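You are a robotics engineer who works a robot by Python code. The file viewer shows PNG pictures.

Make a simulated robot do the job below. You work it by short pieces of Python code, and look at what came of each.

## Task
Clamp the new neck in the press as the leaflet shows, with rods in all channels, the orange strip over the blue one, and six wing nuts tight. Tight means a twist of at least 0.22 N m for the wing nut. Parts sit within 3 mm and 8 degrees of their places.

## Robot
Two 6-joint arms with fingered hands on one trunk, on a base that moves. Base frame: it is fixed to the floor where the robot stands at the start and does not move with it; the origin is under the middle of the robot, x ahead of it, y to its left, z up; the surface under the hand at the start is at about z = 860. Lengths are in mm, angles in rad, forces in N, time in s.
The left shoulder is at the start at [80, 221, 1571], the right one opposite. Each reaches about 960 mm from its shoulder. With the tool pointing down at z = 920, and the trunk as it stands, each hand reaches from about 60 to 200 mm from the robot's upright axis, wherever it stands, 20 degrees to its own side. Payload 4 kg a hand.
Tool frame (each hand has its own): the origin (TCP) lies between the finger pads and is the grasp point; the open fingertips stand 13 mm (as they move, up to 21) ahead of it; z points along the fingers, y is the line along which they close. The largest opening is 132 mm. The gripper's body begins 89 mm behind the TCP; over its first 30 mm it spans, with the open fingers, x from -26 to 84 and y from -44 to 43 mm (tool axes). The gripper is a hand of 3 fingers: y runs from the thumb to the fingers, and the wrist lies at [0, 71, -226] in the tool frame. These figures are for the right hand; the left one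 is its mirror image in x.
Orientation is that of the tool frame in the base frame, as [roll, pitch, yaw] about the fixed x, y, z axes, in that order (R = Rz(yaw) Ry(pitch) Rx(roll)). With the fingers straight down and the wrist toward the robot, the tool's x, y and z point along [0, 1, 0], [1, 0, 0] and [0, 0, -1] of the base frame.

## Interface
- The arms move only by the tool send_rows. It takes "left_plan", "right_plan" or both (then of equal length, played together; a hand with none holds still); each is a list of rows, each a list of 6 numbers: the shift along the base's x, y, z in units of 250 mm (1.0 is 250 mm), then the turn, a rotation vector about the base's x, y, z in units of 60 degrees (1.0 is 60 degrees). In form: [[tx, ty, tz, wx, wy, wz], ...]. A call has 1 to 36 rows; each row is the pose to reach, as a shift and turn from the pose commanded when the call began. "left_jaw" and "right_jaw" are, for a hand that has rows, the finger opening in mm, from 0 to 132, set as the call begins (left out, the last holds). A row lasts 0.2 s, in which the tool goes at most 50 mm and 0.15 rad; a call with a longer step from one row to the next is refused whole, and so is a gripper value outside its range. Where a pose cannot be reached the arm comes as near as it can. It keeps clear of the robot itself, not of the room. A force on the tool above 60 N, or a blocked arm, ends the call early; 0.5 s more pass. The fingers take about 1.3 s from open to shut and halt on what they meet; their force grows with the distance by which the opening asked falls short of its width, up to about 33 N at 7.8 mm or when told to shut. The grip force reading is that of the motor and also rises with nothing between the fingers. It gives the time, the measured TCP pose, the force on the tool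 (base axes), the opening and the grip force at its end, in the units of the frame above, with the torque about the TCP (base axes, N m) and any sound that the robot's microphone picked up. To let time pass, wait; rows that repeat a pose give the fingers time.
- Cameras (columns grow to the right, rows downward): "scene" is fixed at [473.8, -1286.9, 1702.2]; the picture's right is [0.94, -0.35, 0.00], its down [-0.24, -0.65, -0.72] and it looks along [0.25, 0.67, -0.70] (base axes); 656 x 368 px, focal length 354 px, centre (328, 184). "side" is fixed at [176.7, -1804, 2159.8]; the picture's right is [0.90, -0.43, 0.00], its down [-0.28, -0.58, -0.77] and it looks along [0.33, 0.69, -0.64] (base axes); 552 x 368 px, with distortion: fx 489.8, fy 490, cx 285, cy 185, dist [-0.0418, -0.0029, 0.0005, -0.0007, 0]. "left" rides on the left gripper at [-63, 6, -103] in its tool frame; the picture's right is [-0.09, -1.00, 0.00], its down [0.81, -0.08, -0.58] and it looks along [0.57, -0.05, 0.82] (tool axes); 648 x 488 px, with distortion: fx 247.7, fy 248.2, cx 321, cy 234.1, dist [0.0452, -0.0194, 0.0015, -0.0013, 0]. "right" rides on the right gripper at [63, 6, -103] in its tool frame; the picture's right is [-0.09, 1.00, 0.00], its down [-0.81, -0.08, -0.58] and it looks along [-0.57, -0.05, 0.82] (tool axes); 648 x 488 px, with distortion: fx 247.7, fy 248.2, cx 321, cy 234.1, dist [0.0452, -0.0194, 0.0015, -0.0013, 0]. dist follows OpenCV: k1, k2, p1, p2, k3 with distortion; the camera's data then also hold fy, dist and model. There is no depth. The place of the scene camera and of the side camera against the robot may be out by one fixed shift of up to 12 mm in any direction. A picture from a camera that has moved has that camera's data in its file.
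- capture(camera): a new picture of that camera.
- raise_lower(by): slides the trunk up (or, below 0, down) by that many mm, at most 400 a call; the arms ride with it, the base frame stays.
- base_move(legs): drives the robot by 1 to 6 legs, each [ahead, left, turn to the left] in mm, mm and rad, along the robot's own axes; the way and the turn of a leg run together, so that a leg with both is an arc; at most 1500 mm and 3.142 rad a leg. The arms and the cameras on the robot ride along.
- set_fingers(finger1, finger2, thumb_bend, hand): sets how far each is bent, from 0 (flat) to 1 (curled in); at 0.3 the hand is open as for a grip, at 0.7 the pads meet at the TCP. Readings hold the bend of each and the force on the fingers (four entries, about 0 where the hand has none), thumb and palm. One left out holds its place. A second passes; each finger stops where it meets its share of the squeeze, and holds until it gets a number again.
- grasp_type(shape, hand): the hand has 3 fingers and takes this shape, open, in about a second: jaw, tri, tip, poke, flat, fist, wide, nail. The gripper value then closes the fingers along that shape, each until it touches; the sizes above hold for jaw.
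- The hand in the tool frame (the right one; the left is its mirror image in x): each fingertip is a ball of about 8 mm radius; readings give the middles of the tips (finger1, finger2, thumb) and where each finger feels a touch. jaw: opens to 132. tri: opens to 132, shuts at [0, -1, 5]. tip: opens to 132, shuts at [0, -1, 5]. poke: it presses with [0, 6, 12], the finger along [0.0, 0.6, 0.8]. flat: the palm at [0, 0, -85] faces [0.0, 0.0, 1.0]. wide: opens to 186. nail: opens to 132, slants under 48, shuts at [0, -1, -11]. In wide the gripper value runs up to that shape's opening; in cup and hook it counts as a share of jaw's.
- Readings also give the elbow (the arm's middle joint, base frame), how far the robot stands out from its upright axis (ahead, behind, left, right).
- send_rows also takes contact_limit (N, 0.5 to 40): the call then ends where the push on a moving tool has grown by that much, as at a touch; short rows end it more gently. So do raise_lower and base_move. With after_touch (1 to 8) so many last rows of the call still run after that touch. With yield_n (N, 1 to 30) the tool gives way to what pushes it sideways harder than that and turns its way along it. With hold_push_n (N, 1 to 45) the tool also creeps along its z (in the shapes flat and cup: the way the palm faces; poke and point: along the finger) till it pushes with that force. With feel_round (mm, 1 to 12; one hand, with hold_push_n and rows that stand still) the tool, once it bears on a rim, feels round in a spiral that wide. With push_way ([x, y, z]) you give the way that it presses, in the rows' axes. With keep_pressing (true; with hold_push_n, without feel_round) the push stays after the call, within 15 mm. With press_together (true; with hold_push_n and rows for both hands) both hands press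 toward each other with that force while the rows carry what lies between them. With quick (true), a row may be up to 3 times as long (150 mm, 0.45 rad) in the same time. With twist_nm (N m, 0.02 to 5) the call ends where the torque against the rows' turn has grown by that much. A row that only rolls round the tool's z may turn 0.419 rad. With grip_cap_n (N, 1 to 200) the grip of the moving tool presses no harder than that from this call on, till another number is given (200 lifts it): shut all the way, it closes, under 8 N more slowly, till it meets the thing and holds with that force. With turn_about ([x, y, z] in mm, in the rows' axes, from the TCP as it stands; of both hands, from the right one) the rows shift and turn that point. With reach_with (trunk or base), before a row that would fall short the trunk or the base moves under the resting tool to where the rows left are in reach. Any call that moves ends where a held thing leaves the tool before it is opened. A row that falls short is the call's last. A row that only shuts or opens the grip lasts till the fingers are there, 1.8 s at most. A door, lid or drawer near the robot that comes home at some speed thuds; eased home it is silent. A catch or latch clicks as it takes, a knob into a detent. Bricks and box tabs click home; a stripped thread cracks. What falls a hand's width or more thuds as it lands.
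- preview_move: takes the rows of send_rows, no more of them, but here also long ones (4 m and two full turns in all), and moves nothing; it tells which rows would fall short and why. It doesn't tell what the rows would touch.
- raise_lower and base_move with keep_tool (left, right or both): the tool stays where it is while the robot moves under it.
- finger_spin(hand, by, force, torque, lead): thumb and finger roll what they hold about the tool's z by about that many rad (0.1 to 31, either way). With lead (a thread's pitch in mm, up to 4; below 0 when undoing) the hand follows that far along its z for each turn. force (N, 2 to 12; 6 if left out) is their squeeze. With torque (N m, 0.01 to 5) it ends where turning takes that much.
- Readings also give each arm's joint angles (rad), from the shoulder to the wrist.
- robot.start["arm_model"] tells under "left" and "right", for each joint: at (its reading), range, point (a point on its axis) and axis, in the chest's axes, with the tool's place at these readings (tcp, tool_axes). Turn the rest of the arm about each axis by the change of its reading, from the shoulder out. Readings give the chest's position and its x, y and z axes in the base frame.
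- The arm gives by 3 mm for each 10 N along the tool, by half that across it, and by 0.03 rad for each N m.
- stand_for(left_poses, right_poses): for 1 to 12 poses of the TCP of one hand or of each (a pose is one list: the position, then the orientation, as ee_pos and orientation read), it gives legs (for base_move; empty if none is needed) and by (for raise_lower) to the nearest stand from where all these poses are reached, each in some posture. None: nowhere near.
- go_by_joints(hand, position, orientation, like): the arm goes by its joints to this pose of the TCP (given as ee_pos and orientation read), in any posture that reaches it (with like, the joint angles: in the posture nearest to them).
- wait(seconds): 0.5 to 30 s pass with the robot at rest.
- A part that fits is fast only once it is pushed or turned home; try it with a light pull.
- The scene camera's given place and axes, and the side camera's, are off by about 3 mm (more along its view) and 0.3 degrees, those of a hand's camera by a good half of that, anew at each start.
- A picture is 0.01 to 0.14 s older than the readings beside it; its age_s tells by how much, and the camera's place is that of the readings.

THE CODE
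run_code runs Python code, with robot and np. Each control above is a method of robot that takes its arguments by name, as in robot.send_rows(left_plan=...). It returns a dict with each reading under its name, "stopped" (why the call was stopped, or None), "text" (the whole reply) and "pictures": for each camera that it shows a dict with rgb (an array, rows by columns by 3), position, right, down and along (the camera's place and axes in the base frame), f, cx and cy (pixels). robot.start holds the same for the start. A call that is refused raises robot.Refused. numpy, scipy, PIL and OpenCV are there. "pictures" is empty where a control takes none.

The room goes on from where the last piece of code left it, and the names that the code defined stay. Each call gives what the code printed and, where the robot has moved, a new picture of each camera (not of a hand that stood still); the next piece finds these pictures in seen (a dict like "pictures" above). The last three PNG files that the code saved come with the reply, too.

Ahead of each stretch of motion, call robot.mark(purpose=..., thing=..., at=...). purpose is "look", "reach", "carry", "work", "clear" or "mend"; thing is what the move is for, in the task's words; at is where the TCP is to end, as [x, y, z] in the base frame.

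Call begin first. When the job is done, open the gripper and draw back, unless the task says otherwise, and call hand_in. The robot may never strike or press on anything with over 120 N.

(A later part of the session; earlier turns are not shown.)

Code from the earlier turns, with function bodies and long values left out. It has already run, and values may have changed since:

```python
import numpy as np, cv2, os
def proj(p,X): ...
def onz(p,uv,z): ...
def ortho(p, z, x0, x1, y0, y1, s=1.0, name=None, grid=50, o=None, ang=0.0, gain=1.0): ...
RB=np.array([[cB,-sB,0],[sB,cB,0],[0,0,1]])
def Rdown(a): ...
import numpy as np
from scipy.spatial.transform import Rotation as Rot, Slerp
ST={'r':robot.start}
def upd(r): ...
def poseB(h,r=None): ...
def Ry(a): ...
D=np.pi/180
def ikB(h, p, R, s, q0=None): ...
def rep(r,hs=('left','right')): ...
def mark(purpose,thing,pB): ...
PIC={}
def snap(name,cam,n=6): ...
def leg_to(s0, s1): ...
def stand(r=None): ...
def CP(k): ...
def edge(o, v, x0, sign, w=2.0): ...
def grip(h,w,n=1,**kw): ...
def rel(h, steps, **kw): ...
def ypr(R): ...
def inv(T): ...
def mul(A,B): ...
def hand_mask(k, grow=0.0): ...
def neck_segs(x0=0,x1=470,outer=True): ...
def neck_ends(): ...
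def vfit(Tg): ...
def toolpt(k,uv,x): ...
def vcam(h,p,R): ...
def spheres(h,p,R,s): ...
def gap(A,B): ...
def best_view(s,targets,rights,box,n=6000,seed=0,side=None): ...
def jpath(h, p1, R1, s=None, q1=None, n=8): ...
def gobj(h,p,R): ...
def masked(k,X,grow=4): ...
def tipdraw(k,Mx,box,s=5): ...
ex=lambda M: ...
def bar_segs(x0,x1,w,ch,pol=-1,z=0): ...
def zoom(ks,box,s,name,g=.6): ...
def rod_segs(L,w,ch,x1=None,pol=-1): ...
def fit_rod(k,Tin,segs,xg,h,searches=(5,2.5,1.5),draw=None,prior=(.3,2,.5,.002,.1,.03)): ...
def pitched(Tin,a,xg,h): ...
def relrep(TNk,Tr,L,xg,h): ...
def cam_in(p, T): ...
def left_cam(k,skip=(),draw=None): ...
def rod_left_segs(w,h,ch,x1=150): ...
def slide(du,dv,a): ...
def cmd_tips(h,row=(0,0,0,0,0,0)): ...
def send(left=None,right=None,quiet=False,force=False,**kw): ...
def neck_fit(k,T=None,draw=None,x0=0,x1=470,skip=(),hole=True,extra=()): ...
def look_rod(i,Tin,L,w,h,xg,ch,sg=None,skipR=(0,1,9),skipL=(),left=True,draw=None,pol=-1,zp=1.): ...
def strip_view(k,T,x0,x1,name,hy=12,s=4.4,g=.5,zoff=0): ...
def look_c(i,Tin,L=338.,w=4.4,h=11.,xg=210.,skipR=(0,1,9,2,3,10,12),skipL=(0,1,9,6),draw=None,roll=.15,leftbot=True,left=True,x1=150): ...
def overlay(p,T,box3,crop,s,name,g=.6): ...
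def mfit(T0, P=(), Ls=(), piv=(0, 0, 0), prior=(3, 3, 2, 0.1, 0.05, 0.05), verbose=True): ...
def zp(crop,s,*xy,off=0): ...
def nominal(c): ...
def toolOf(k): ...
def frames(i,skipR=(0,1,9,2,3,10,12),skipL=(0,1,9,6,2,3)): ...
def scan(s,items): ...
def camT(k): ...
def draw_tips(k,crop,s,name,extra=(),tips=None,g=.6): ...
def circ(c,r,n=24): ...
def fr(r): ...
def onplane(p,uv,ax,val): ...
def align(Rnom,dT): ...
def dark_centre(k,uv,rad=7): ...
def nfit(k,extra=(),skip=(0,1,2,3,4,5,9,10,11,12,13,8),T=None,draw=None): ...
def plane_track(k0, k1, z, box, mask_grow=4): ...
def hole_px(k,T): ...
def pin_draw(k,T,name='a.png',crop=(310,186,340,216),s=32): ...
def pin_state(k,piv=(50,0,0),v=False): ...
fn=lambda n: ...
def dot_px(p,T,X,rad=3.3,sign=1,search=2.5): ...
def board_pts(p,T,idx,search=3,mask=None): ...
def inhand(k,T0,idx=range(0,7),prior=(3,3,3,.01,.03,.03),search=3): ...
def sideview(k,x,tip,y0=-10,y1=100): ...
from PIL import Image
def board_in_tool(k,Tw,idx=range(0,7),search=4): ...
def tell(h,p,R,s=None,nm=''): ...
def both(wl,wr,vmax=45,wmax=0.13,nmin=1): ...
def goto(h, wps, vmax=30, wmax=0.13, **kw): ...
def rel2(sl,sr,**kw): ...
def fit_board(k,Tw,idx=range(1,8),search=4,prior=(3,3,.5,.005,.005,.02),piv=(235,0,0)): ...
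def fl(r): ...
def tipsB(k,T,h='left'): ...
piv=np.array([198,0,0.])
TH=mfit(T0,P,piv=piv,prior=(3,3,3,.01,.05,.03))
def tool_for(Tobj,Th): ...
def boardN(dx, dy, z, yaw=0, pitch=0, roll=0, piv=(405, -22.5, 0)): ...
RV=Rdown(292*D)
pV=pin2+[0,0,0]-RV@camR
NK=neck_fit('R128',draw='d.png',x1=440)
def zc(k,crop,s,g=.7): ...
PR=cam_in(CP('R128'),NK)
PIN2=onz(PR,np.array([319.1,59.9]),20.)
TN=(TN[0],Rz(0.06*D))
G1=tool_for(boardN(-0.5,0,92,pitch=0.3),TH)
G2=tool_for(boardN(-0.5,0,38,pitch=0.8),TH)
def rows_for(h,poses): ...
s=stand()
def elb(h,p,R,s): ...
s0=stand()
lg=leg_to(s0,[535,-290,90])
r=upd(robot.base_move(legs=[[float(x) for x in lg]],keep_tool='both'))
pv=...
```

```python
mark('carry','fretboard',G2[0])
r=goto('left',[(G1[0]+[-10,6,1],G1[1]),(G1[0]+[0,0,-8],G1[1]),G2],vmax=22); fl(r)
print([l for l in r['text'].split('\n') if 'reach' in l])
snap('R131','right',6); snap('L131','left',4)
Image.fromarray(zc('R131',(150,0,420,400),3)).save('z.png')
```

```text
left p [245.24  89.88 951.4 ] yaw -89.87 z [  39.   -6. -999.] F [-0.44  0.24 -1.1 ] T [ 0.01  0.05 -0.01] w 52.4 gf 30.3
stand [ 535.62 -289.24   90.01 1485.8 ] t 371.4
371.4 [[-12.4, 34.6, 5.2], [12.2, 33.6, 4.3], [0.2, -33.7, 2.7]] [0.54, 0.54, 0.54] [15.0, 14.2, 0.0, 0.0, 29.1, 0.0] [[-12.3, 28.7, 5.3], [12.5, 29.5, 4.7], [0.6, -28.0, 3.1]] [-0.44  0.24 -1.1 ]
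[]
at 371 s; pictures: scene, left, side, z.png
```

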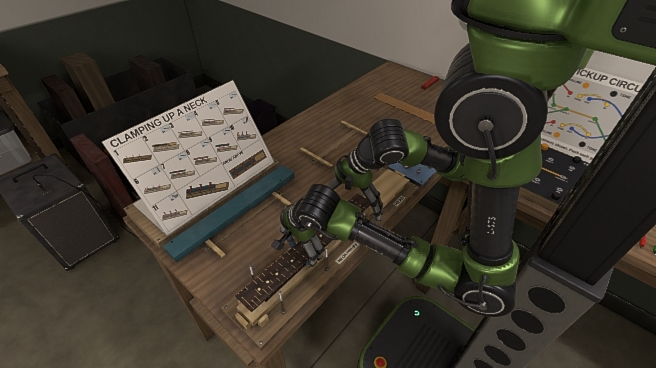

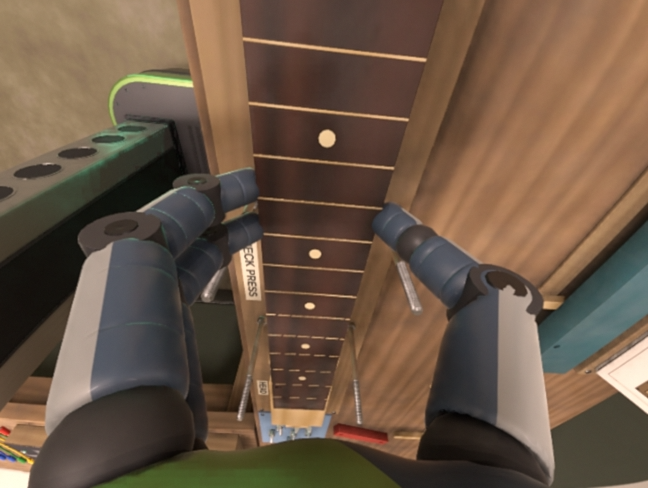

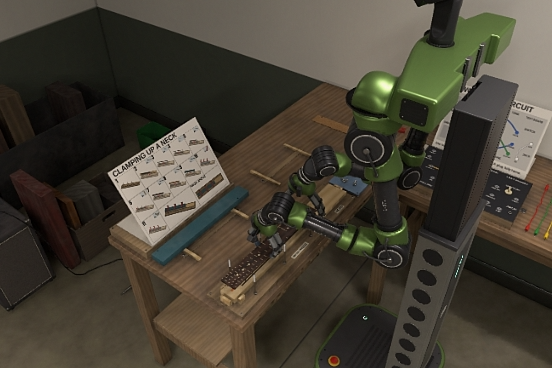

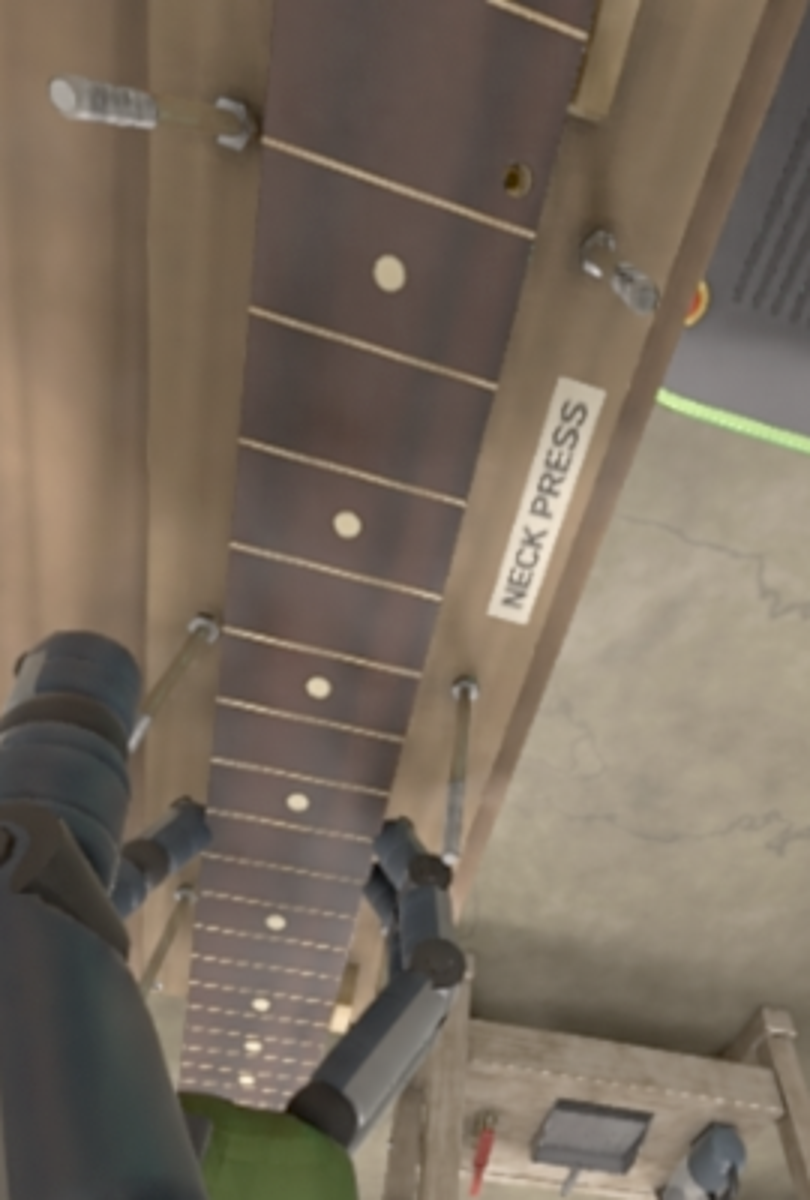

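```python
FE=[((341,135),-34,9),((321,198),-34,9),((331,166),-34,10),((347,84),-29,6),((304,229),-29,5),((229,41),-29,6),((172,33),62,7),((363,98),62,5),((341,36),-15,5),((380,290),None,0)]
FE=[f for f in FE if f[1] is not None]+[((410,195),-911,22),((347,379),-400,14),((389,388),-350,12),((45,60),-36,12),((420,285),-911,16)]
def track(k0,k1,uv,rad,guess):
    A=cv2.GaussianBlur(PIC[k0]['rgb'].astype(np.float32).mean(2),(0,0),.6); B=cv2.GaussianBlur(PIC[k1]['rgb'].astype(np.float32).mean(2),(0,0),.6)
    T=cv2.getRectSubPix(A,(2*rad+1,2*rad+1),tuple(map(float,uv))); m=5
    S=cv2.getRectSubPix(B,(2*rad+1+2*m,2*rad+1+2*m),tuple(map(float,guess)))
    M=cv2.matchTemplate(S,T,cv2.TM_CCOEFF_NORMED); j,i=np.unravel_index(M.argmax(),M.shape)
    W=np.array([[1,0,i],[0,1,j]],np.float32)
    try: cc,W=cv2.findTransformECC(T,S,W,cv2.MOTION_TRANSLATION,(3,100,1e-6),None,1)
    except Exception: return None,0
    return np.array(guess)+[W[0,2]-m,W[1,2]-m],cc
def reg(k,k0='R128',P0=None,fe=None,v=True):
    P0=PR if P0 is None else P0; fe=FE if fe is None else fe; p=CP(k); P=[]; cs=[]
    for uv,z,rad in fe:
        X=onz(P0,np.array(uv,float),z); g=proj(p,NK[0]+NK[1]@X); w,cc=track(k0,k,uv,rad,g); cs.append(round(cc,2))
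        if cc>0.93: P.append((p,X,w,.12 if z>-100 else .2))
    if v: print('cc',cs)
    T=mfit(NK,P,piv=(400,0,0),prior=(3,3,1.5,.006,.006,.006),verbose=v); return cam_in(p,T),T
def board_fit_N(pr,T0,idx=range(0,8),v=True,extra=()):
    P=board_pts(pr,T0,idx,3)+list(extra); return mfit(T0,P,piv=(380,0,0),prior=(3,3,1.5,.006,.006,.02),verbose=v)
H1=np.array([30,22.5,0.]); H2=np.array([405,-22.5,0.])
pr,Tn=reg('R131')
Tb0=mul(inv(Tn),mul(toolOf('L131'),TH))
Tb=board_fit_N(pr,Tb0); print('pred',Tb0[0]+Tb0[1]@H1,Tb0[0]+Tb0[1]@H2); print('fit ',Tb[0]+Tb[1]@H1,Tb[0]+Tb[1]@H2,ypr(Tb[1]))
print(proj(pr,PIN2),proj(pr,Tb[0]+Tb[1]@H2),pr['position'])
Image.fromarray(zc('R131',(306,44,338,76),24,.6)).save('z.png')
```

```text
cc [0.99, 0.99, 0.98, 0.6, 0.88, 0.97, 0.93, 0.79, 0.95, 0.99, 0.99, 0.99, 0.99, 1.0]
  res/sig [ 1.  -0.3  0.4  0.6  0.7  0.9  1.4 -1.8  1.   1.3 -3.7 -0.1  0.9  0.1  0.2  0.5  0.9  0.7 -1.2 -1.3  0.5  0.1] 
  dx [-0.35 -0.1  -0.22] drot [-0.18 -0.09 -0.  ]  sd [0.03 0.05 0.11 0.02 0.02 0.02]
  res/sig [ 0.5 -0.3 -0.5 -0.8 -0.6  0.1  0.1 -0.3  0.3  1.1  0.4  0.9 -0.5 -0.2  0.1 -0.5] 
  dx [ 1.22 -0.28 -3.94] drot [ 0.    1.15 -0.09]  sd [0.11 0.08 0.35 0.34 0.07 0.03]
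pred [29.11 21.51 43.67] [404.13 -23.14  39.72]
fit  [30.47 21.75 46.76] [405.27 -23.43  35.26] [-0.03  1.72  0.3 ]
[320.47  59.84] [322.45  58.92] [406.01 -21.72 226.06]
at 371 s; pictures: z.png
```

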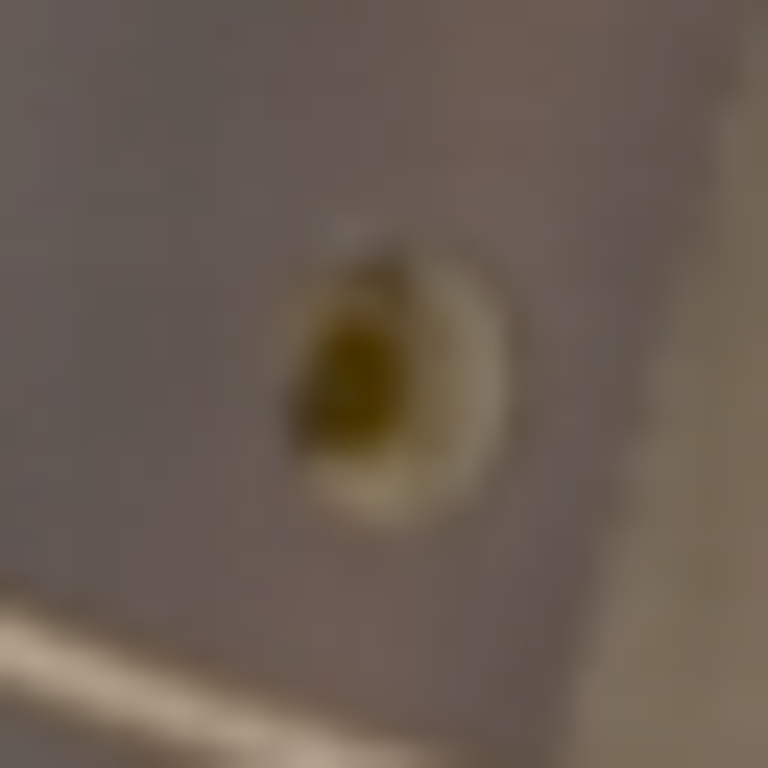

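```python
p=camT('L131'); P=board_pts(p,TH,range(3,8),4); TH2=mfit(TH,P,piv=piv,prior=(3,3,3,.01,.05,.03)); print(TH2[0]+TH2[1]@piv,ypr(TH2[1]))
r=rel('left',[(-0.6,1.2,-3,0,0,-0.05*D),(-0.6,1.2,-6,0,0,-0.05*D)]); fl(r)
def look(i,v=False):
    global Tb,pr
    snap('R%d'%i,'right',6); snap('L%d'%i,'left',2)
    pr,Tn=reg('R%d'%i,v=v); return pr
look(132); Tb=board_fit_N(pr,(Tb[0]+[-.6,1.2,-6],Tb[1]),v=False); print('fit ',Tb[0]+Tb[1]@H1,Tb[0]+Tb[1]@H2,ypr(Tb[1]),proj(pr,PIN2),proj(pr,Tb[0]+Tb[1]@H2))
Image.fromarray(zc('R132',(306,44,338,76),24,.6)).save('z.png')
```

```text
res/sig [  5.    2.8  -2.1 -10.2  -7.4   0.7 -11.7  16.3  16.1  -9.7] 
  dx [ 1.98  0.45 -4.5 ] drot [ 0.   -1.11 -0.68]  sd [0.12 0.04 0.23 0.57 0.08 0.03]
[2.04 0.59 4.32] [   0.68   -1.44 -179.61]
left p [243.64  91.98 946.9 ] yaw -89.81 z [  36.   -5. -999.] F [ 0.45  0.21 -1.1 ] T [0.01 0.04 0.01] w 52.4 gf 29.6
stand [ 535.49 -289.06   90.01 1485.8 ] t 372.2
372.2 [[-12.4, 34.6, 5.2], [12.2, 33.6, 4.3], [0.2, -33.7, 2.7]] [0.54, 0.54, 0.54] [15.0, 14.1, 0.0, 0.0, 29.2, 0.0] [[-12.1, 28.9, 4.8], [11.6, 28.9, 4.9], [0.7, -29.4, 3.3]] [ 0.45  0.21 -1.1 ]
fit  [29.39 23.29 40.93] [404.19 -21.91  29.42] [-0.03  1.72  0.3 ] [320.52  59.82] [319.69  60.01]
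at 372 s; pictures: scene, left, side, z.png
```

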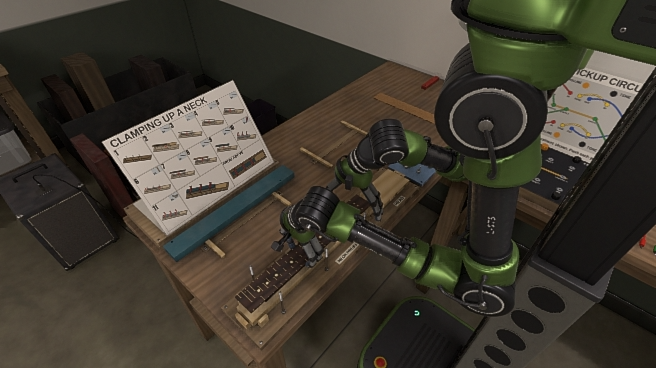

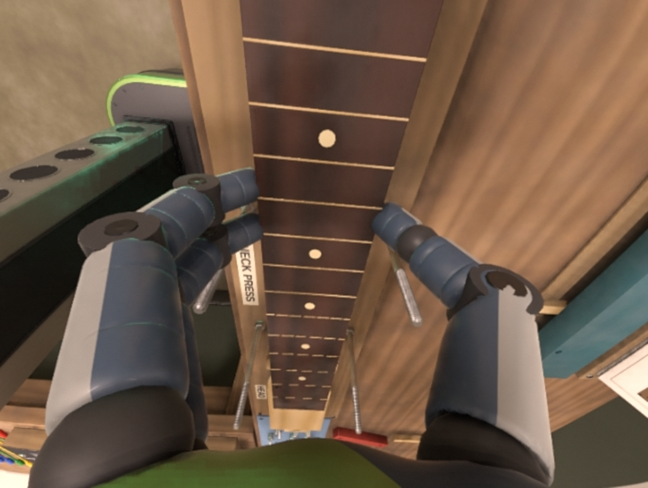

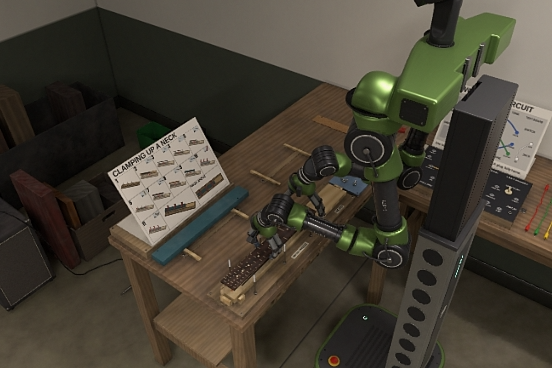

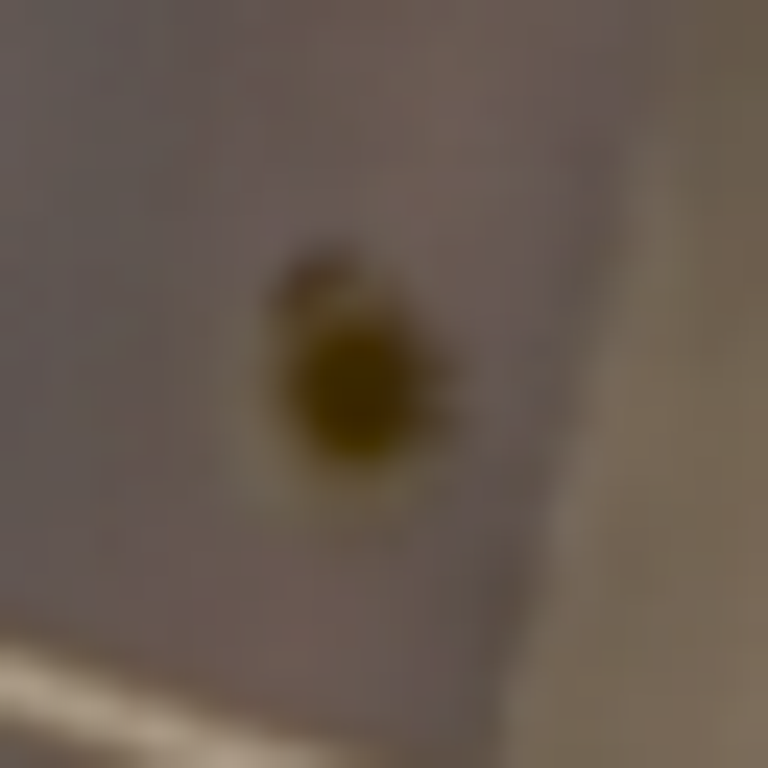

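```python
r=rel('left',[(0.2,-0.2,-2.5),(0.2,-0.2,-6),(0.2,-0.2,-9)]); fl(r)
look(133); Tb=board_fit_N(pr,(Tb[0]+[.2,-.2,-9],Tb[1]),v=False); print('fit ',Tb[0]+Tb[1]@H1,Tb[0]+Tb[1]@H2,ypr(Tb[1]),proj(pr,PIN2),proj(pr,Tb[0]+Tb[1]@H2))
Image.fromarray(zc('R133',(306,44,338,76),24,.6)).save('z.png')
```

```text
left p [243.95  90.01 937.8 ] yaw -89.81 z [  36.   -5. -999.] F [ 0.28  0.31 -0.8 ] T [0.02 0.04 0.02] w 52.4 gf 30.1
stand [ 535.53 -289.2    90.01 1485.8 ] t 373.1
373.1 [[-12.4, 34.6, 5.2], [12.2, 33.6, 4.3], [0.2, -33.7, 2.7]] [0.54, 0.54, 0.54] [15.0, 14.1, 0.0, 0.0, 29.1, 0.1] [[-12.5, 28.6, 5.5], [11.7, 28.5, 4.2], [0.2, -29.8, 2.6]] [ 0.28  0.31 -0.8 ]
fit  [30.12 21.81 30.82] [405.   -23.39  22.58] [-0.03  1.22  0.3 ] [320.79  60.08] [322.46  59.48]
at 373 s; pictures: scene, left, side, z.png
```

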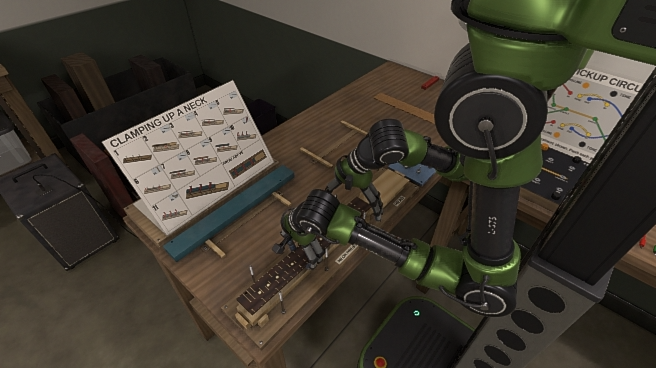

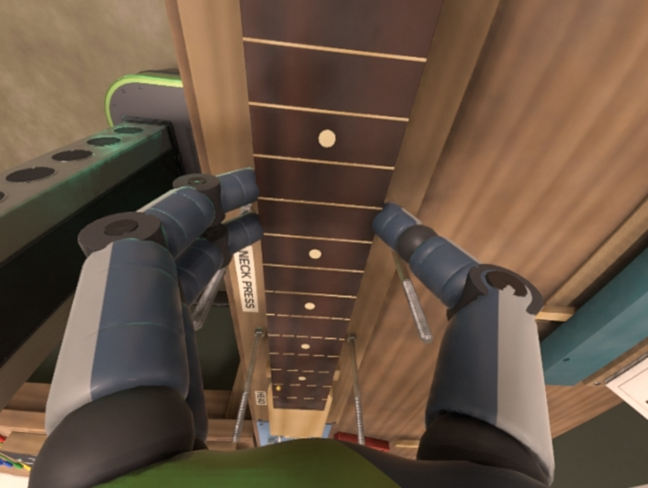

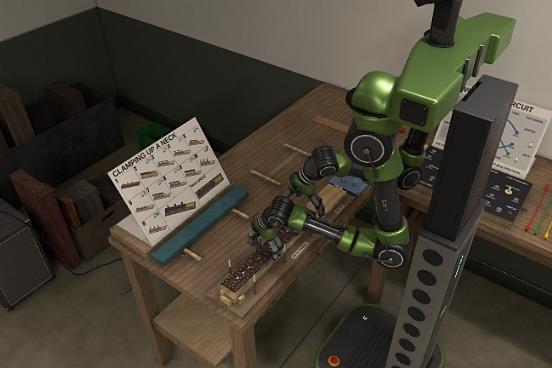

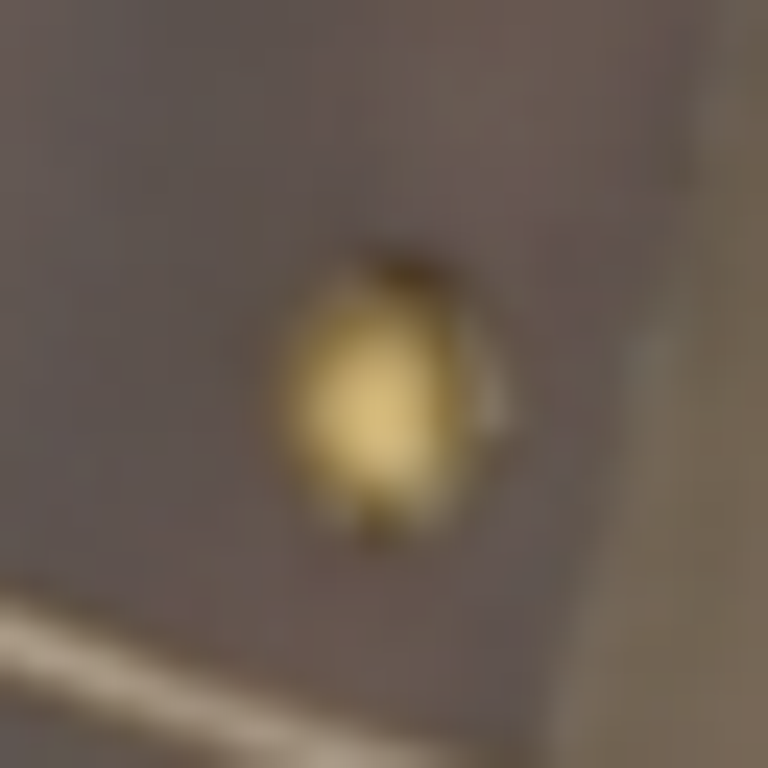

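```python
r=rel('left',[(0.3,1.1,-1.5,0,0,-0.08*D)]); fl(r)
look(134); Tb=board_fit_N(pr,(Tb[0]+[.3,1.1,-1.5],Tb[1]),v=True); print('fit ',Tb[0]+Tb[1]@H1,Tb[0]+Tb[1]@H2,ypr(Tb[1]),proj(pr,PIN2),proj(pr,Tb[0]+Tb[1]@H2))
Image.fromarray(zc('R134',(190,290,290,390),9,.6)).save('z.png')
```

```text
left p [244.11  89.47 937.5 ] yaw -89.81 z [  36.   -5. -999.] F [ 0.39 -0.32 -1.3 ] T [-0.05  0.08 -0.01] w 52.4 gf 29.3
stand [ 535.53 -289.2    90.01 1485.8 ] t 373.5
373.5 [[-12.4, 34.6, 5.2], [12.2, 33.6, 4.3], [0.2, -33.7, 2.7]] [0.54, 0.54, 0.54] [15.1, 14.0, 0.1, 0.0, 29.2, 0.0] [[-11.9, 29.1, 5.1], [12.7, 28.9, 4.4], [0.3, -28.3, 3.3]] [ 0.39 -0.32 -1.3 ]
  res/sig [-8.8  9.2  3.8 -5.9  2.7 -4.3  2.9 -2.   1.   0.4  0.1  2.1 -0.7  2.1 -0.9 -1.5] 
  dx [ 0.21 -0.53  0.87] drot [ 0.   -0.11  0.07]  sd [0.12 0.09 0.39 0.34 0.07 0.03]
fit  [30.6  21.92 29.5 ] [405.56 -22.79  21.98] [0.04 1.11 0.31] [320.57  60.01] [321.6   58.08]
at 373 s; pictures: scene, side, z.png
```

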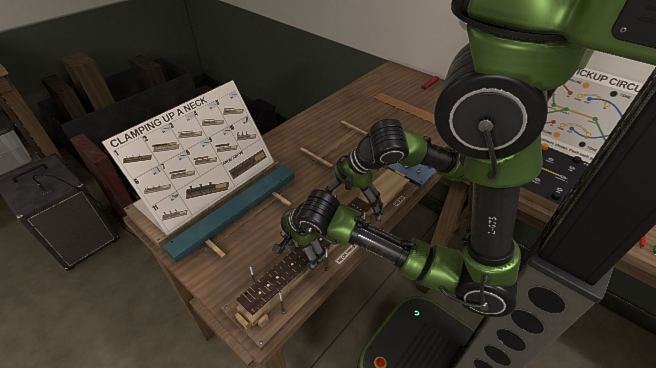

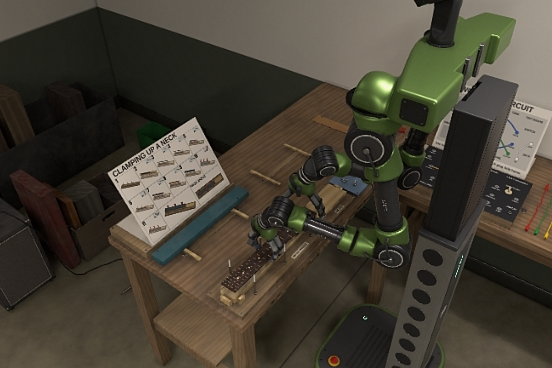

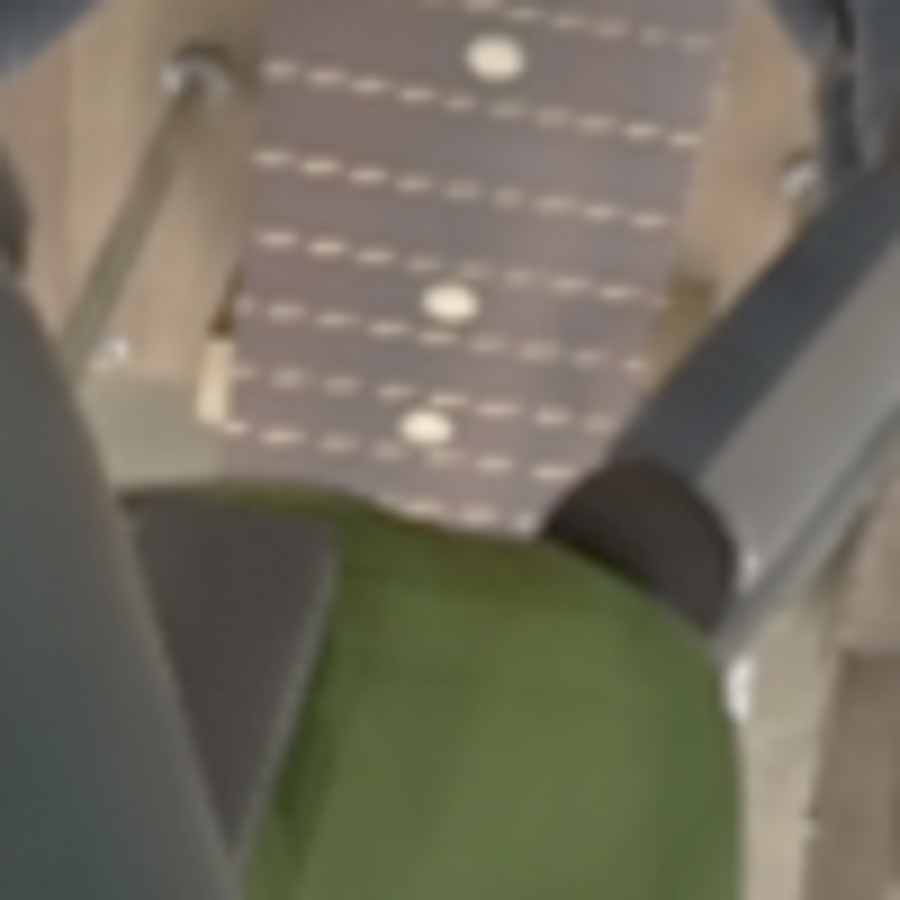

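```python
for i in (133,134):
    pr,_=reg('R%d'%i,v=False)
    T=(Tb[0]+[0,0,1],Tb[1])
    for it in range(2): T=board_fit_N(pr,T,idx=range(1,8),v=it==1)
    print(i,'fit ',T[0]+T[1]@H1,T[0]+T[1]@H2,ypr(T[1]))
Tb=T
```

```text
res/sig [-0.1 -0.  -0.3  0.2  0.3 -0.3 -0.  -0.1  0.2  0.2 -0.1  0.1 -0.1 -0.1] 
  dx [-0.07  0.03 -0.33] drot [-0.    0.07  0.01]  sd [0.12 0.09 0.42 0.34 0.09 0.03]
133 fit  [29.89 21.73 32.32] [404.71 -23.21  20.53] [0.01 1.76 0.31]
  res/sig [ 0.2 -0.1 -0.4  0.1  0.6 -0.  -0.2 -0.2 -0.2  0.2 -0.2  0.   0.2 -0.1] 
  dx [-0.08  0.04 -0.37] drot [-0.    0.08  0.01]  sd [0.12 0.09 0.42 0.34 0.09 0.03]
134 fit  [30.37 22.33 31.21] [405.18 -22.73  19.56] [-0.01  1.74  0.3 ]
at 373 s; pictures: none, as the robot has not moved
```

```python
r=rel('left',[(0.2,0.6,-1.5,0,-.1*D,0),(0.2,0.6,-4,0,-.35*D,0),(0.2,0.6,-6.5,0,-.6*D,0),(0.2,0.6,-9,0,-.8*D,0)]); fl(r); print(RB.T@np.array(r['left_torque']))
look(135); T=mul((np.array([198,0,0.])+[0,0,0],np.eye(3)),(np.zeros(3),np.eye(3)))
Rn=Tb[1]@Ry(-.8*D); T=(Tb[0]+Tb[1]@piv-Rn@piv+[.2,.6,-9],Rn)
for it in range(2): T=board_fit_N(pr,T,idx=range(2,8),v=it==1)
print('fit ',T[0]+T[1]@H1,T[0]+T[1]@H2,ypr(T[1])); Tb=T
snap('SC135','scene',6)
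uv=proj(CP('SC135'),TN[0]+[30,22.5,20]); print(uv); x,y=map(int,uv)
Image.fromarray(zc('SC135',(x-25,y-25,x+35,y+25),16,.7)).save('z.png')
```

```text
left p [245.53  92.34 927.2 ] yaw -90.05 z [  47.   -8. -999.] F [-0.88  0.47 -1.2 ] T [-0.03  0.06  0.  ] w 52.4 gf 29.5
stand [ 535.49 -289.06   90.01 1485.8 ] t 374.7
374.7 [[-12.4, 34.6, 5.2], [12.2, 33.6, 4.3], [0.2, -33.7, 2.7]] [0.54, 0.54, 0.54] [15.4, 14.0, 0.0, 0.0, 29.4, 0.1] [[-12.3, 28.9, 4.6], [12.2, 29.1, 5.4], [0.3, -29.7, 3.4]] [-0.88  0.47 -1.2 ]
[-0.03  0.06  0.  ]
  res/sig [-0.   0.   0.4 -0.4 -0.3  0.1 -0.1  0.7 -0.1 -0.5  0.2  0. ] 
  dx [-0.09  0.05 -0.52] drot [-0.    0.12  0.01]  sd [0.12 0.1  0.48 0.34 0.11 0.04]
fit  [30.77 23.72 21.36] [405.52 -21.99  10.16] [-0.11  1.68  0.3 ]
[248.35 293.31]
at 375 s; pictures: scene, left, side, z.png
```

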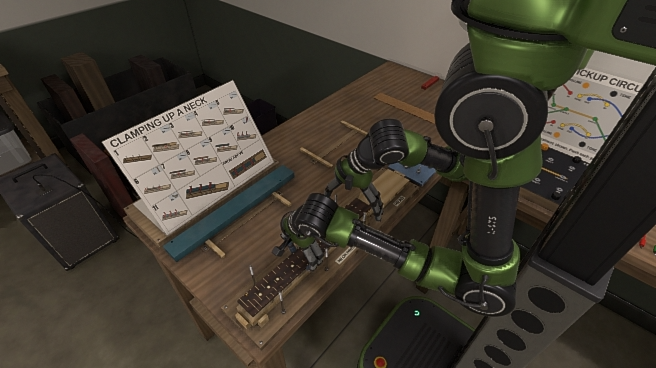

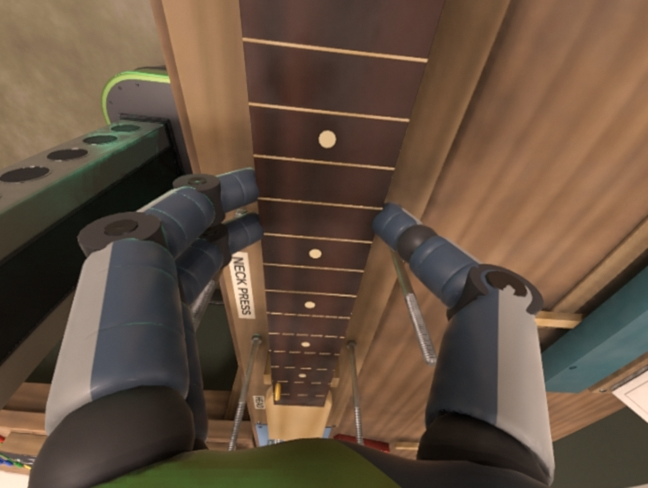

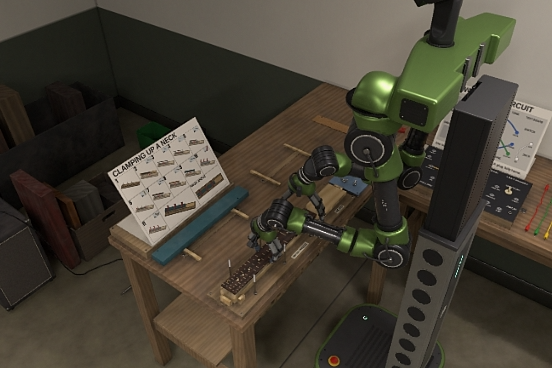

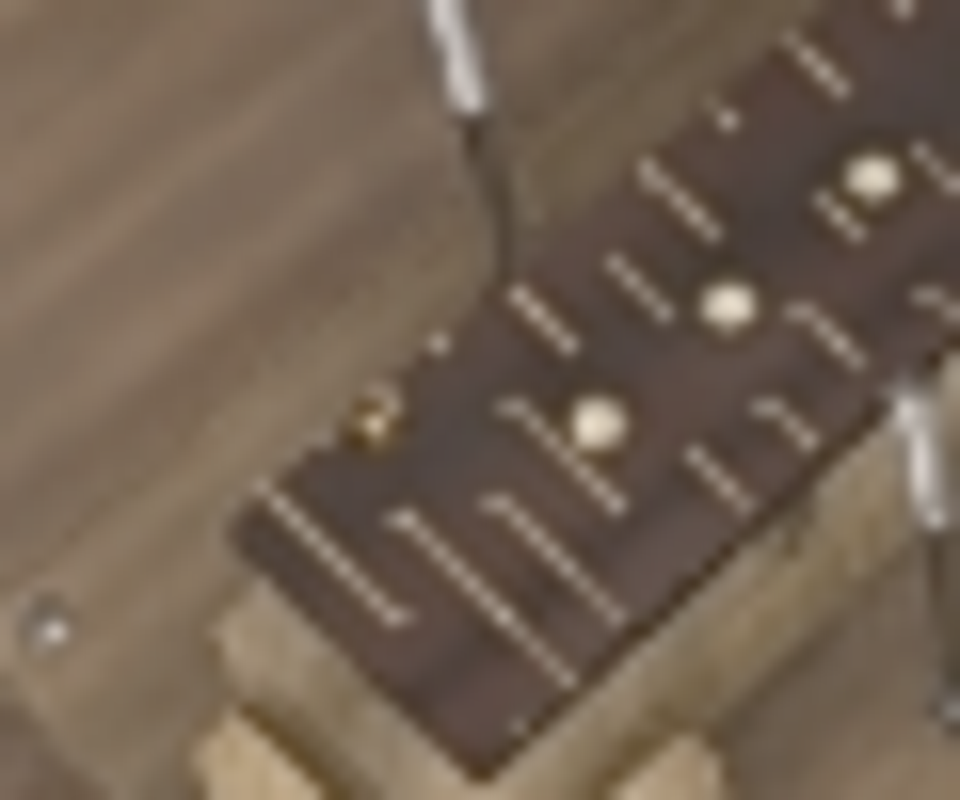

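```python
r=rel('left',[(-0.2,-0.3,-2,0,-.4*D,0),(-0.4,-0.6,-5,0,-1.0*D,0),(-0.4,-0.6,-7,0,-1.4*D,0),(-0.4,-0.6,-8.5,0,-1.5*D,0)],contact_limit=6); fl(r); print(RB.T@np.array(r['left_torque']))
look(136)
Rn=Tb[1]@Ry(-1.3*D); T=(Tb[0]+Tb[1]@piv-Rn@piv+[-.4,-.6,-8.5],Rn)
for it in range(2): T=board_fit_N(pr,T,idx=range(2,8),v=it==1)
print('fit ',T[0]+T[1]@H1,T[0]+T[1]@H2,ypr(T[1])); Tb=T
```

```text
left p [244.15  90.81 919.5 ] yaw -89.94 z [  70.   -7. -998.] F [-0.41 -0.12 -1.3 ] T [ 0.01  0.05 -0.03] w 52.4 gf 29.6
stand [ 535.53 -289.2    90.01 1485.8 ] t 375.8
375.8 [[-12.4, 34.6, 5.2], [12.2, 33.6, 4.3], [0.2, -33.7, 2.7]] [0.54, 0.54, 0.54] [15.4, 14.3, 0.0, 0.0, 29.0, 0.0] [[-11.8, 29.5, 5.6], [12.0, 28.8, 4.9], [0.0, -29.3, 2.7]] [-0.41 -0.12 -1.3 ]
[ 0.01  0.05 -0.03]
  res/sig [-0.2  0.   0.3  0.2 -0.2 -0.4 -0.   0.1  0.1  0.2 -0.1 -0. ] 
  dx [ 0.03 -0.01  0.13] drot [-0.   -0.03 -0.  ]  sd [0.13 0.1  0.51 0.34 0.11 0.04]
fit  [29.78 23.71  9.52] [404.75 -21.5    7.48] [-0.03  0.28  0.3 ]
at 376 s; pictures: scene, left, side
```

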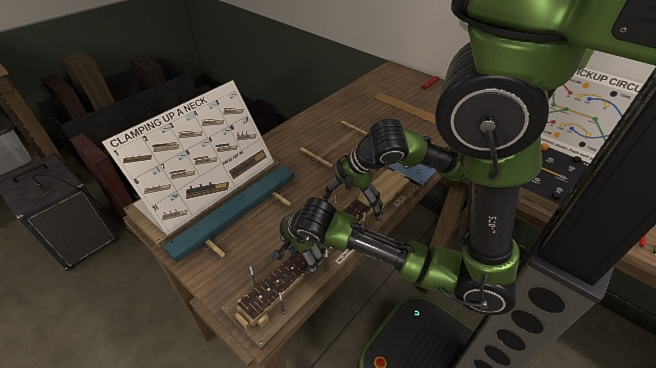

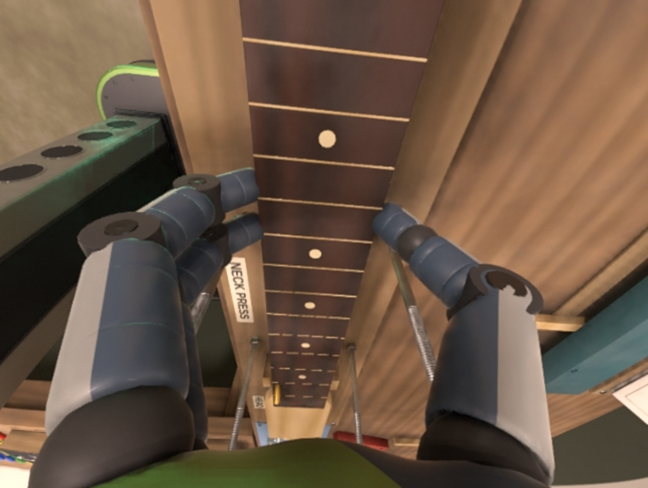

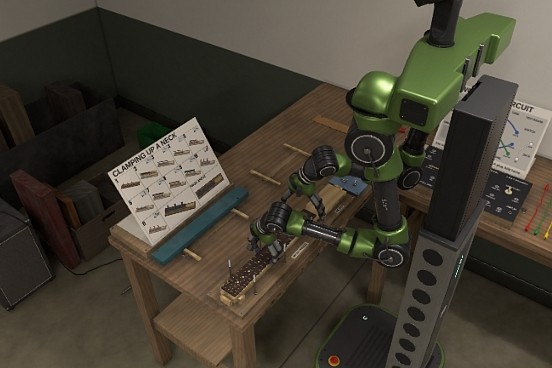

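```python
r=rel('left',[(0,-0.9,-2.2,0,-.2*D,0)]); fl(r)
mark('clear','fretboard',[200,95,1020])
r=grip('left',74,n=1)
look(137); T=(Tb[0]+[0,-.9,-2.2],Tb[1])
for it in range(2): T=board_fit_N(pr,T,idx=range(2,8),v=it==1)
print('fit ',T[0]+T[1]@H1,T[0]+T[1]@H2,ypr(T[1])); Tb=T
```

```text
left p [245.4   88.89 917.2 ] yaw -89.94 z [  70.   -7. -998.] F [-0.58 -0.03 -0.6 ] T [-0.01  0.05  0.04] w 52.4 gf 30.1
stand [ 535.52 -289.42   90.01 1485.8 ] t 376.4
376.4 [[-12.4, 34.6, 5.2], [12.2, 33.6, 4.3], [0.2, -33.7, 2.7]] [0.54, 0.54, 0.54] [14.8, 14.1, 0.0, 0.0, 28.4, 0.0] [[-12.8, 29.5, 5.1], [12.1, 28.7, 3.7], [0.2, -28.9, 2.9]] [-0.58 -0.03 -0.6 ]
left p [245.36  89.25 916.8 ] yaw -89.93 z [  70.   -5. -998.] F [ 0.58  0.03 -0.4 ] T [-0.03 -0.01  0.01] w 73.8 gf 0.1
stand [ 535.62 -289.24   90.01 1485.8 ] t 377.8
  tips [[-12.6, 44.1, 5.1], [12.3, 43.8, 4.7], [-0.1, -45.8, 3.9]] ff [0.0, 0.1, 0.0, 0.1, 0.0, 0.0] touch None
  res/sig [ 0.5 -0.  -0.5  0.1 -0.1  0.2  0.  -0.4 -0.   0.1  0.1  0. ] 
  dx [ 0.03 -0.01  0.13] drot [-0.   -0.03 -0.  ]  sd [0.13 0.1  0.51 0.34 0.12 0.04]
fit  [30.59 22.56  6.14] [405.55 -22.78   5.75] [-0.05  0.02  0.3 ]
at 378 s; pictures: scene, left, side
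```

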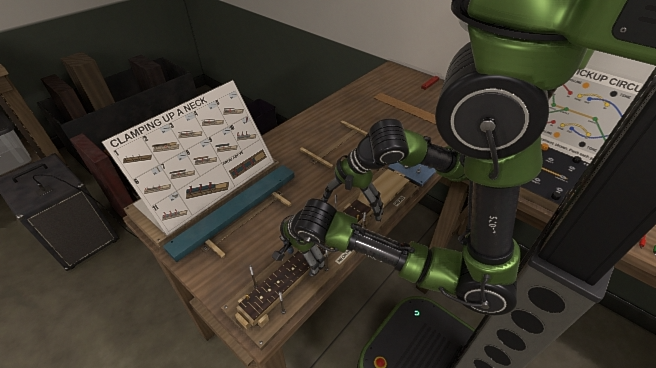

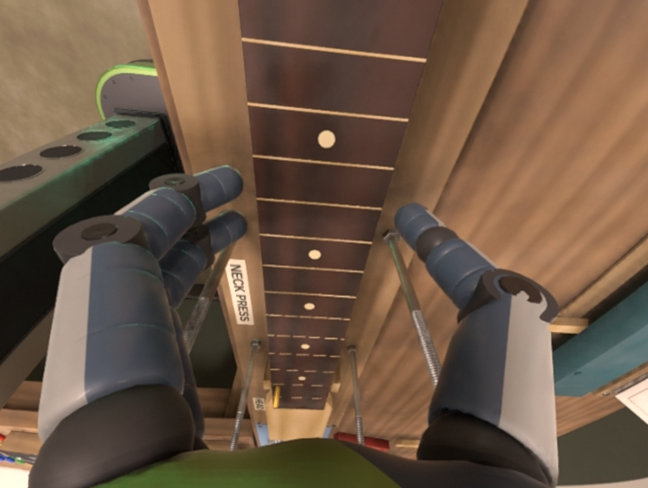

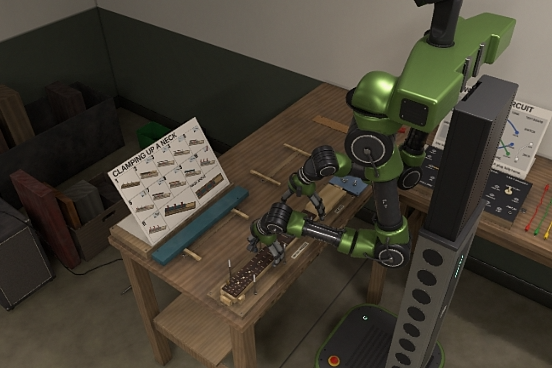

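```python
for k,p in PIC.items():
    st=p.get('st')
    if k[0]=='R' and st and st.get('right_shape') in('nail','fingers') and int(k[1:])>99 and int(k[1:])<110: print(k,st['right_shape'],st['right_width'],st['right_fingertips'],st.get('right_touch'))
best=[]
for k in PIC:
    if k[0] in 'RL':
        try:
            p=CP(k); X=np.array([[1143,v,862.] for v in (40,255,470)]); uv=proj(p,X)
            if np.all((uv[:,0]>5)&(uv[:,0]<643)&(uv[:,1]>5)&(uv[:,1]<420)): best.append((round(np.linalg.norm(p['position']-X[1])),k))
        except Exception as e: pass
print(sorted(best)[:12])
s=stand()
RC=Rdown(270*D); pc=np.array([314,90,935.])
for az in (270,250,230,210,190):
    R=Rdown(az*D); p=np.array([78,112,0])-R@[-63,6,-103]; p[2]=1032
    A=spheres('left',p,R,s); print(az,np.round(p),round(gap(A,spheres('right',pc,RC,s))),round(gap(A,spheres('right',pc+[0,0,65],RC,s))),round(A[2],2),np.round(A[4],2),np.round(elb('left',p,R,s)[0]))
for z in (935,1000): print(elb('right',[314,90,z],RC,s))
for sb in (s,[560,-260,90,1486],[560,-260,90,1450]): tell('right',(1143,225,860),Rdown(180*D),sb)
```

```text
R101 fingers 50.9 [[11.9, 19.7, -11.1], [-11.9, 20.6, -10.5], [0.0, -44.3, 1.8]] [[12.1, 29.0, 9.3], [-10.8, 28.1, 8.9], [-0.1, -30.2, 7.4]]
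R102 fingers 65.8 [[11.9, 19.7, -11.1], [-11.9, 20.6, -10.5], [0.4, -58.8, 4.1]] [[12.1, 29.0, 9.3], [-10.8, 28.1, 8.9], [-0.1, -30.2, 7.4]]
R103 fingers 65.0 [[12.0, 18.3, -12.3], [-11.6, 19.3, -12.0], [0.0, -59.1, 4.1]] [[12.1, 21.8, -4.0], [-11.5, 21.1, -4.9], [-0.3, -56.5, 12.1]]
R104 fingers 57.5 [[11.9, 19.6, -10.5], [-11.9, 19.5, -11.0], [0.2, -50.5, 5.0]] [[12.2, 16.1, -6.4], [-11.4, 16.9, -5.9], [0.1, -49.5, 10.8]]
R105 fingers 56.1 [[12.0, 22.1, -9.7], [-12.1, 23.2, -9.6], [-0.2, -46.5, 4.4]] [[11.5, 17.5, -5.4], [-10.8, 18.4, -4.0], [0.5, -43.0, 7.6]]
R106 fingers 37.8 [[12.1, 17.4, -10.6], [-12.1, 19.2, -11.1], [0.4, -31.2, 3.0]] [None, None, [-1.1, -30.7, 12.9]]
R107 fingers 37.8 [[12.1, 17.4, -10.6], [-12.1, 19.2, -11.1], [0.4, -31.2, 3.0]] [None, None, [-1.1, -30.7, 12.9]]
[(1015, 'L1'), (1281, 'L3'), (1314, 'L2')]
270 [ 141.  118. 1032.] 24 21 0.34 [ 0.59 -0.11  0.    2.23  0.36 -1.52  2.65] [-221.   79. 1110.]
250 [ 139.   96. 1032.] 42 40 0.31 [ 0.69 -0.1   0.    2.22  0.59 -1.7   2.31] [-222.   80. 1110.]
230 [ 130.   76. 1032.] 54 58 0.08 [ 0.78 -0.06  0.    2.18  0.75 -1.93  2.01] [-232.   90. 1110.]
210 [ 115.   60. 1032.] 61 69 -0.17 [ 0.83 -0.    0.    2.11  0.83 -2.17  1.73] [-250.  106. 1112.]
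190 [  95.   51. 1032.] 65 77 -0.4 [ 0.86  0.07  0.    2.03  0.83 -2.4   1.44] [-272.  124. 1116.]
(array([  84.29,  150.64, 1142.23]), np.float64(0.6066792755049164), np.float64(126.10298950720141), array([-1.09,  0.31,  0.  ,  1.41, -0.61, -1.4 , -2.05]))
(array([  76.56,  154.72, 1146.26]), np.float64(0.45945024560916603), np.float64(159.0660921645083), array([-1.09,  0.34,  0.  ,  1.57, -0.6 , -1.55, -2.15]))
 right [1143  225  860] m0.92 s49 q [ 0.63  0.47  0.    0.95 -0.64 -1.07 -1.99] elbow [ 875.  -44. 1171.]
 right [1143  225  860] m0.88 s79 q [ 0.63  0.34  0.    1.15 -0.62 -1.13 -2.03] elbow [ 873.  -49. 1147.]
 right [1143  225  860] m0.79 s100 q [ 0.63  0.33  0.    1.28 -0.59 -1.22 -2.1 ] elbow [ 871.  -53. 1109.]
at 378 s; pictures: none, as the robot has not moved
```

```python
RLv=Rdown(240*D); pLv=np.array([78,112,0])-RLv@[-63,6,-103]; pLv[2]=1034
pl0,Rl0=poseB('left'); pr0,Rr0=poseB('right')
wl=[(pl0,Rl0),(pl0+[-6,0,50],Rl0),(pl0+[-16,0,98],Rdown(268*D)),(pLv,RLv)]
RK=Rdown(180*D); pK=np.array([1143,225,975.])
wr=[(pr0,Rr0),(np.array([520,130,1036.]),Rdown(258*D)),(np.array([760,200,1030.]),Rdown(225*D)),(np.array([1020,222,1005.]),Rdown(190*D)),(pK,RK)]
a,b=both(wl,wr,vmax=46,wmax=0.135); print(len(a))
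print(robot.preview_move(left_plan=rows_for('left',a),right_plan=rows_for('right',b))['text'])
mark('reach','cork strip',pK)
r=send(left=a,right=b,right_jaw=100)
snap('R138','right',6); snap('L138','left',6)
ortho(CP('R138'),863,1040,1260,100,520,2.5,'o.png',20,gain=1.1)
```

```text
20
every row is in reach
left fingertips at the last pose, as now bent (base frame): [[493.0, -865.0, 1028.0], [517.0, -866.0, 1028.0], [508.0, -776.0, 1029.0]]
right fingertips at the last pose, as now bent (base frame): [[1271.0, -270.0, 970.0], [1260.0, -249.0, 970.0], [1397.0, -190.0, 971.0]]
left p [ 135.2    86.97 1033.3 ] yaw -119.82 z [    9.    -1. -1000.] F [ 0.45 -0.01  0.2 ] T [ 0.   -0.04 -0.01] w 73.9 gf 0.2
right p [1143.78  224.53  974.4 ] yaw -179.98 z [    2.     4. -1000.] F [ 0.63  0.12 -0.1 ] T [ 0.01 -0.   -0.02] w 100.4 gf 0.1
stand [ 536.48 -287.21   90.01 1485.8 ] t 383.1
at 383 s; pictures: scene, right, left, side, o.png
```

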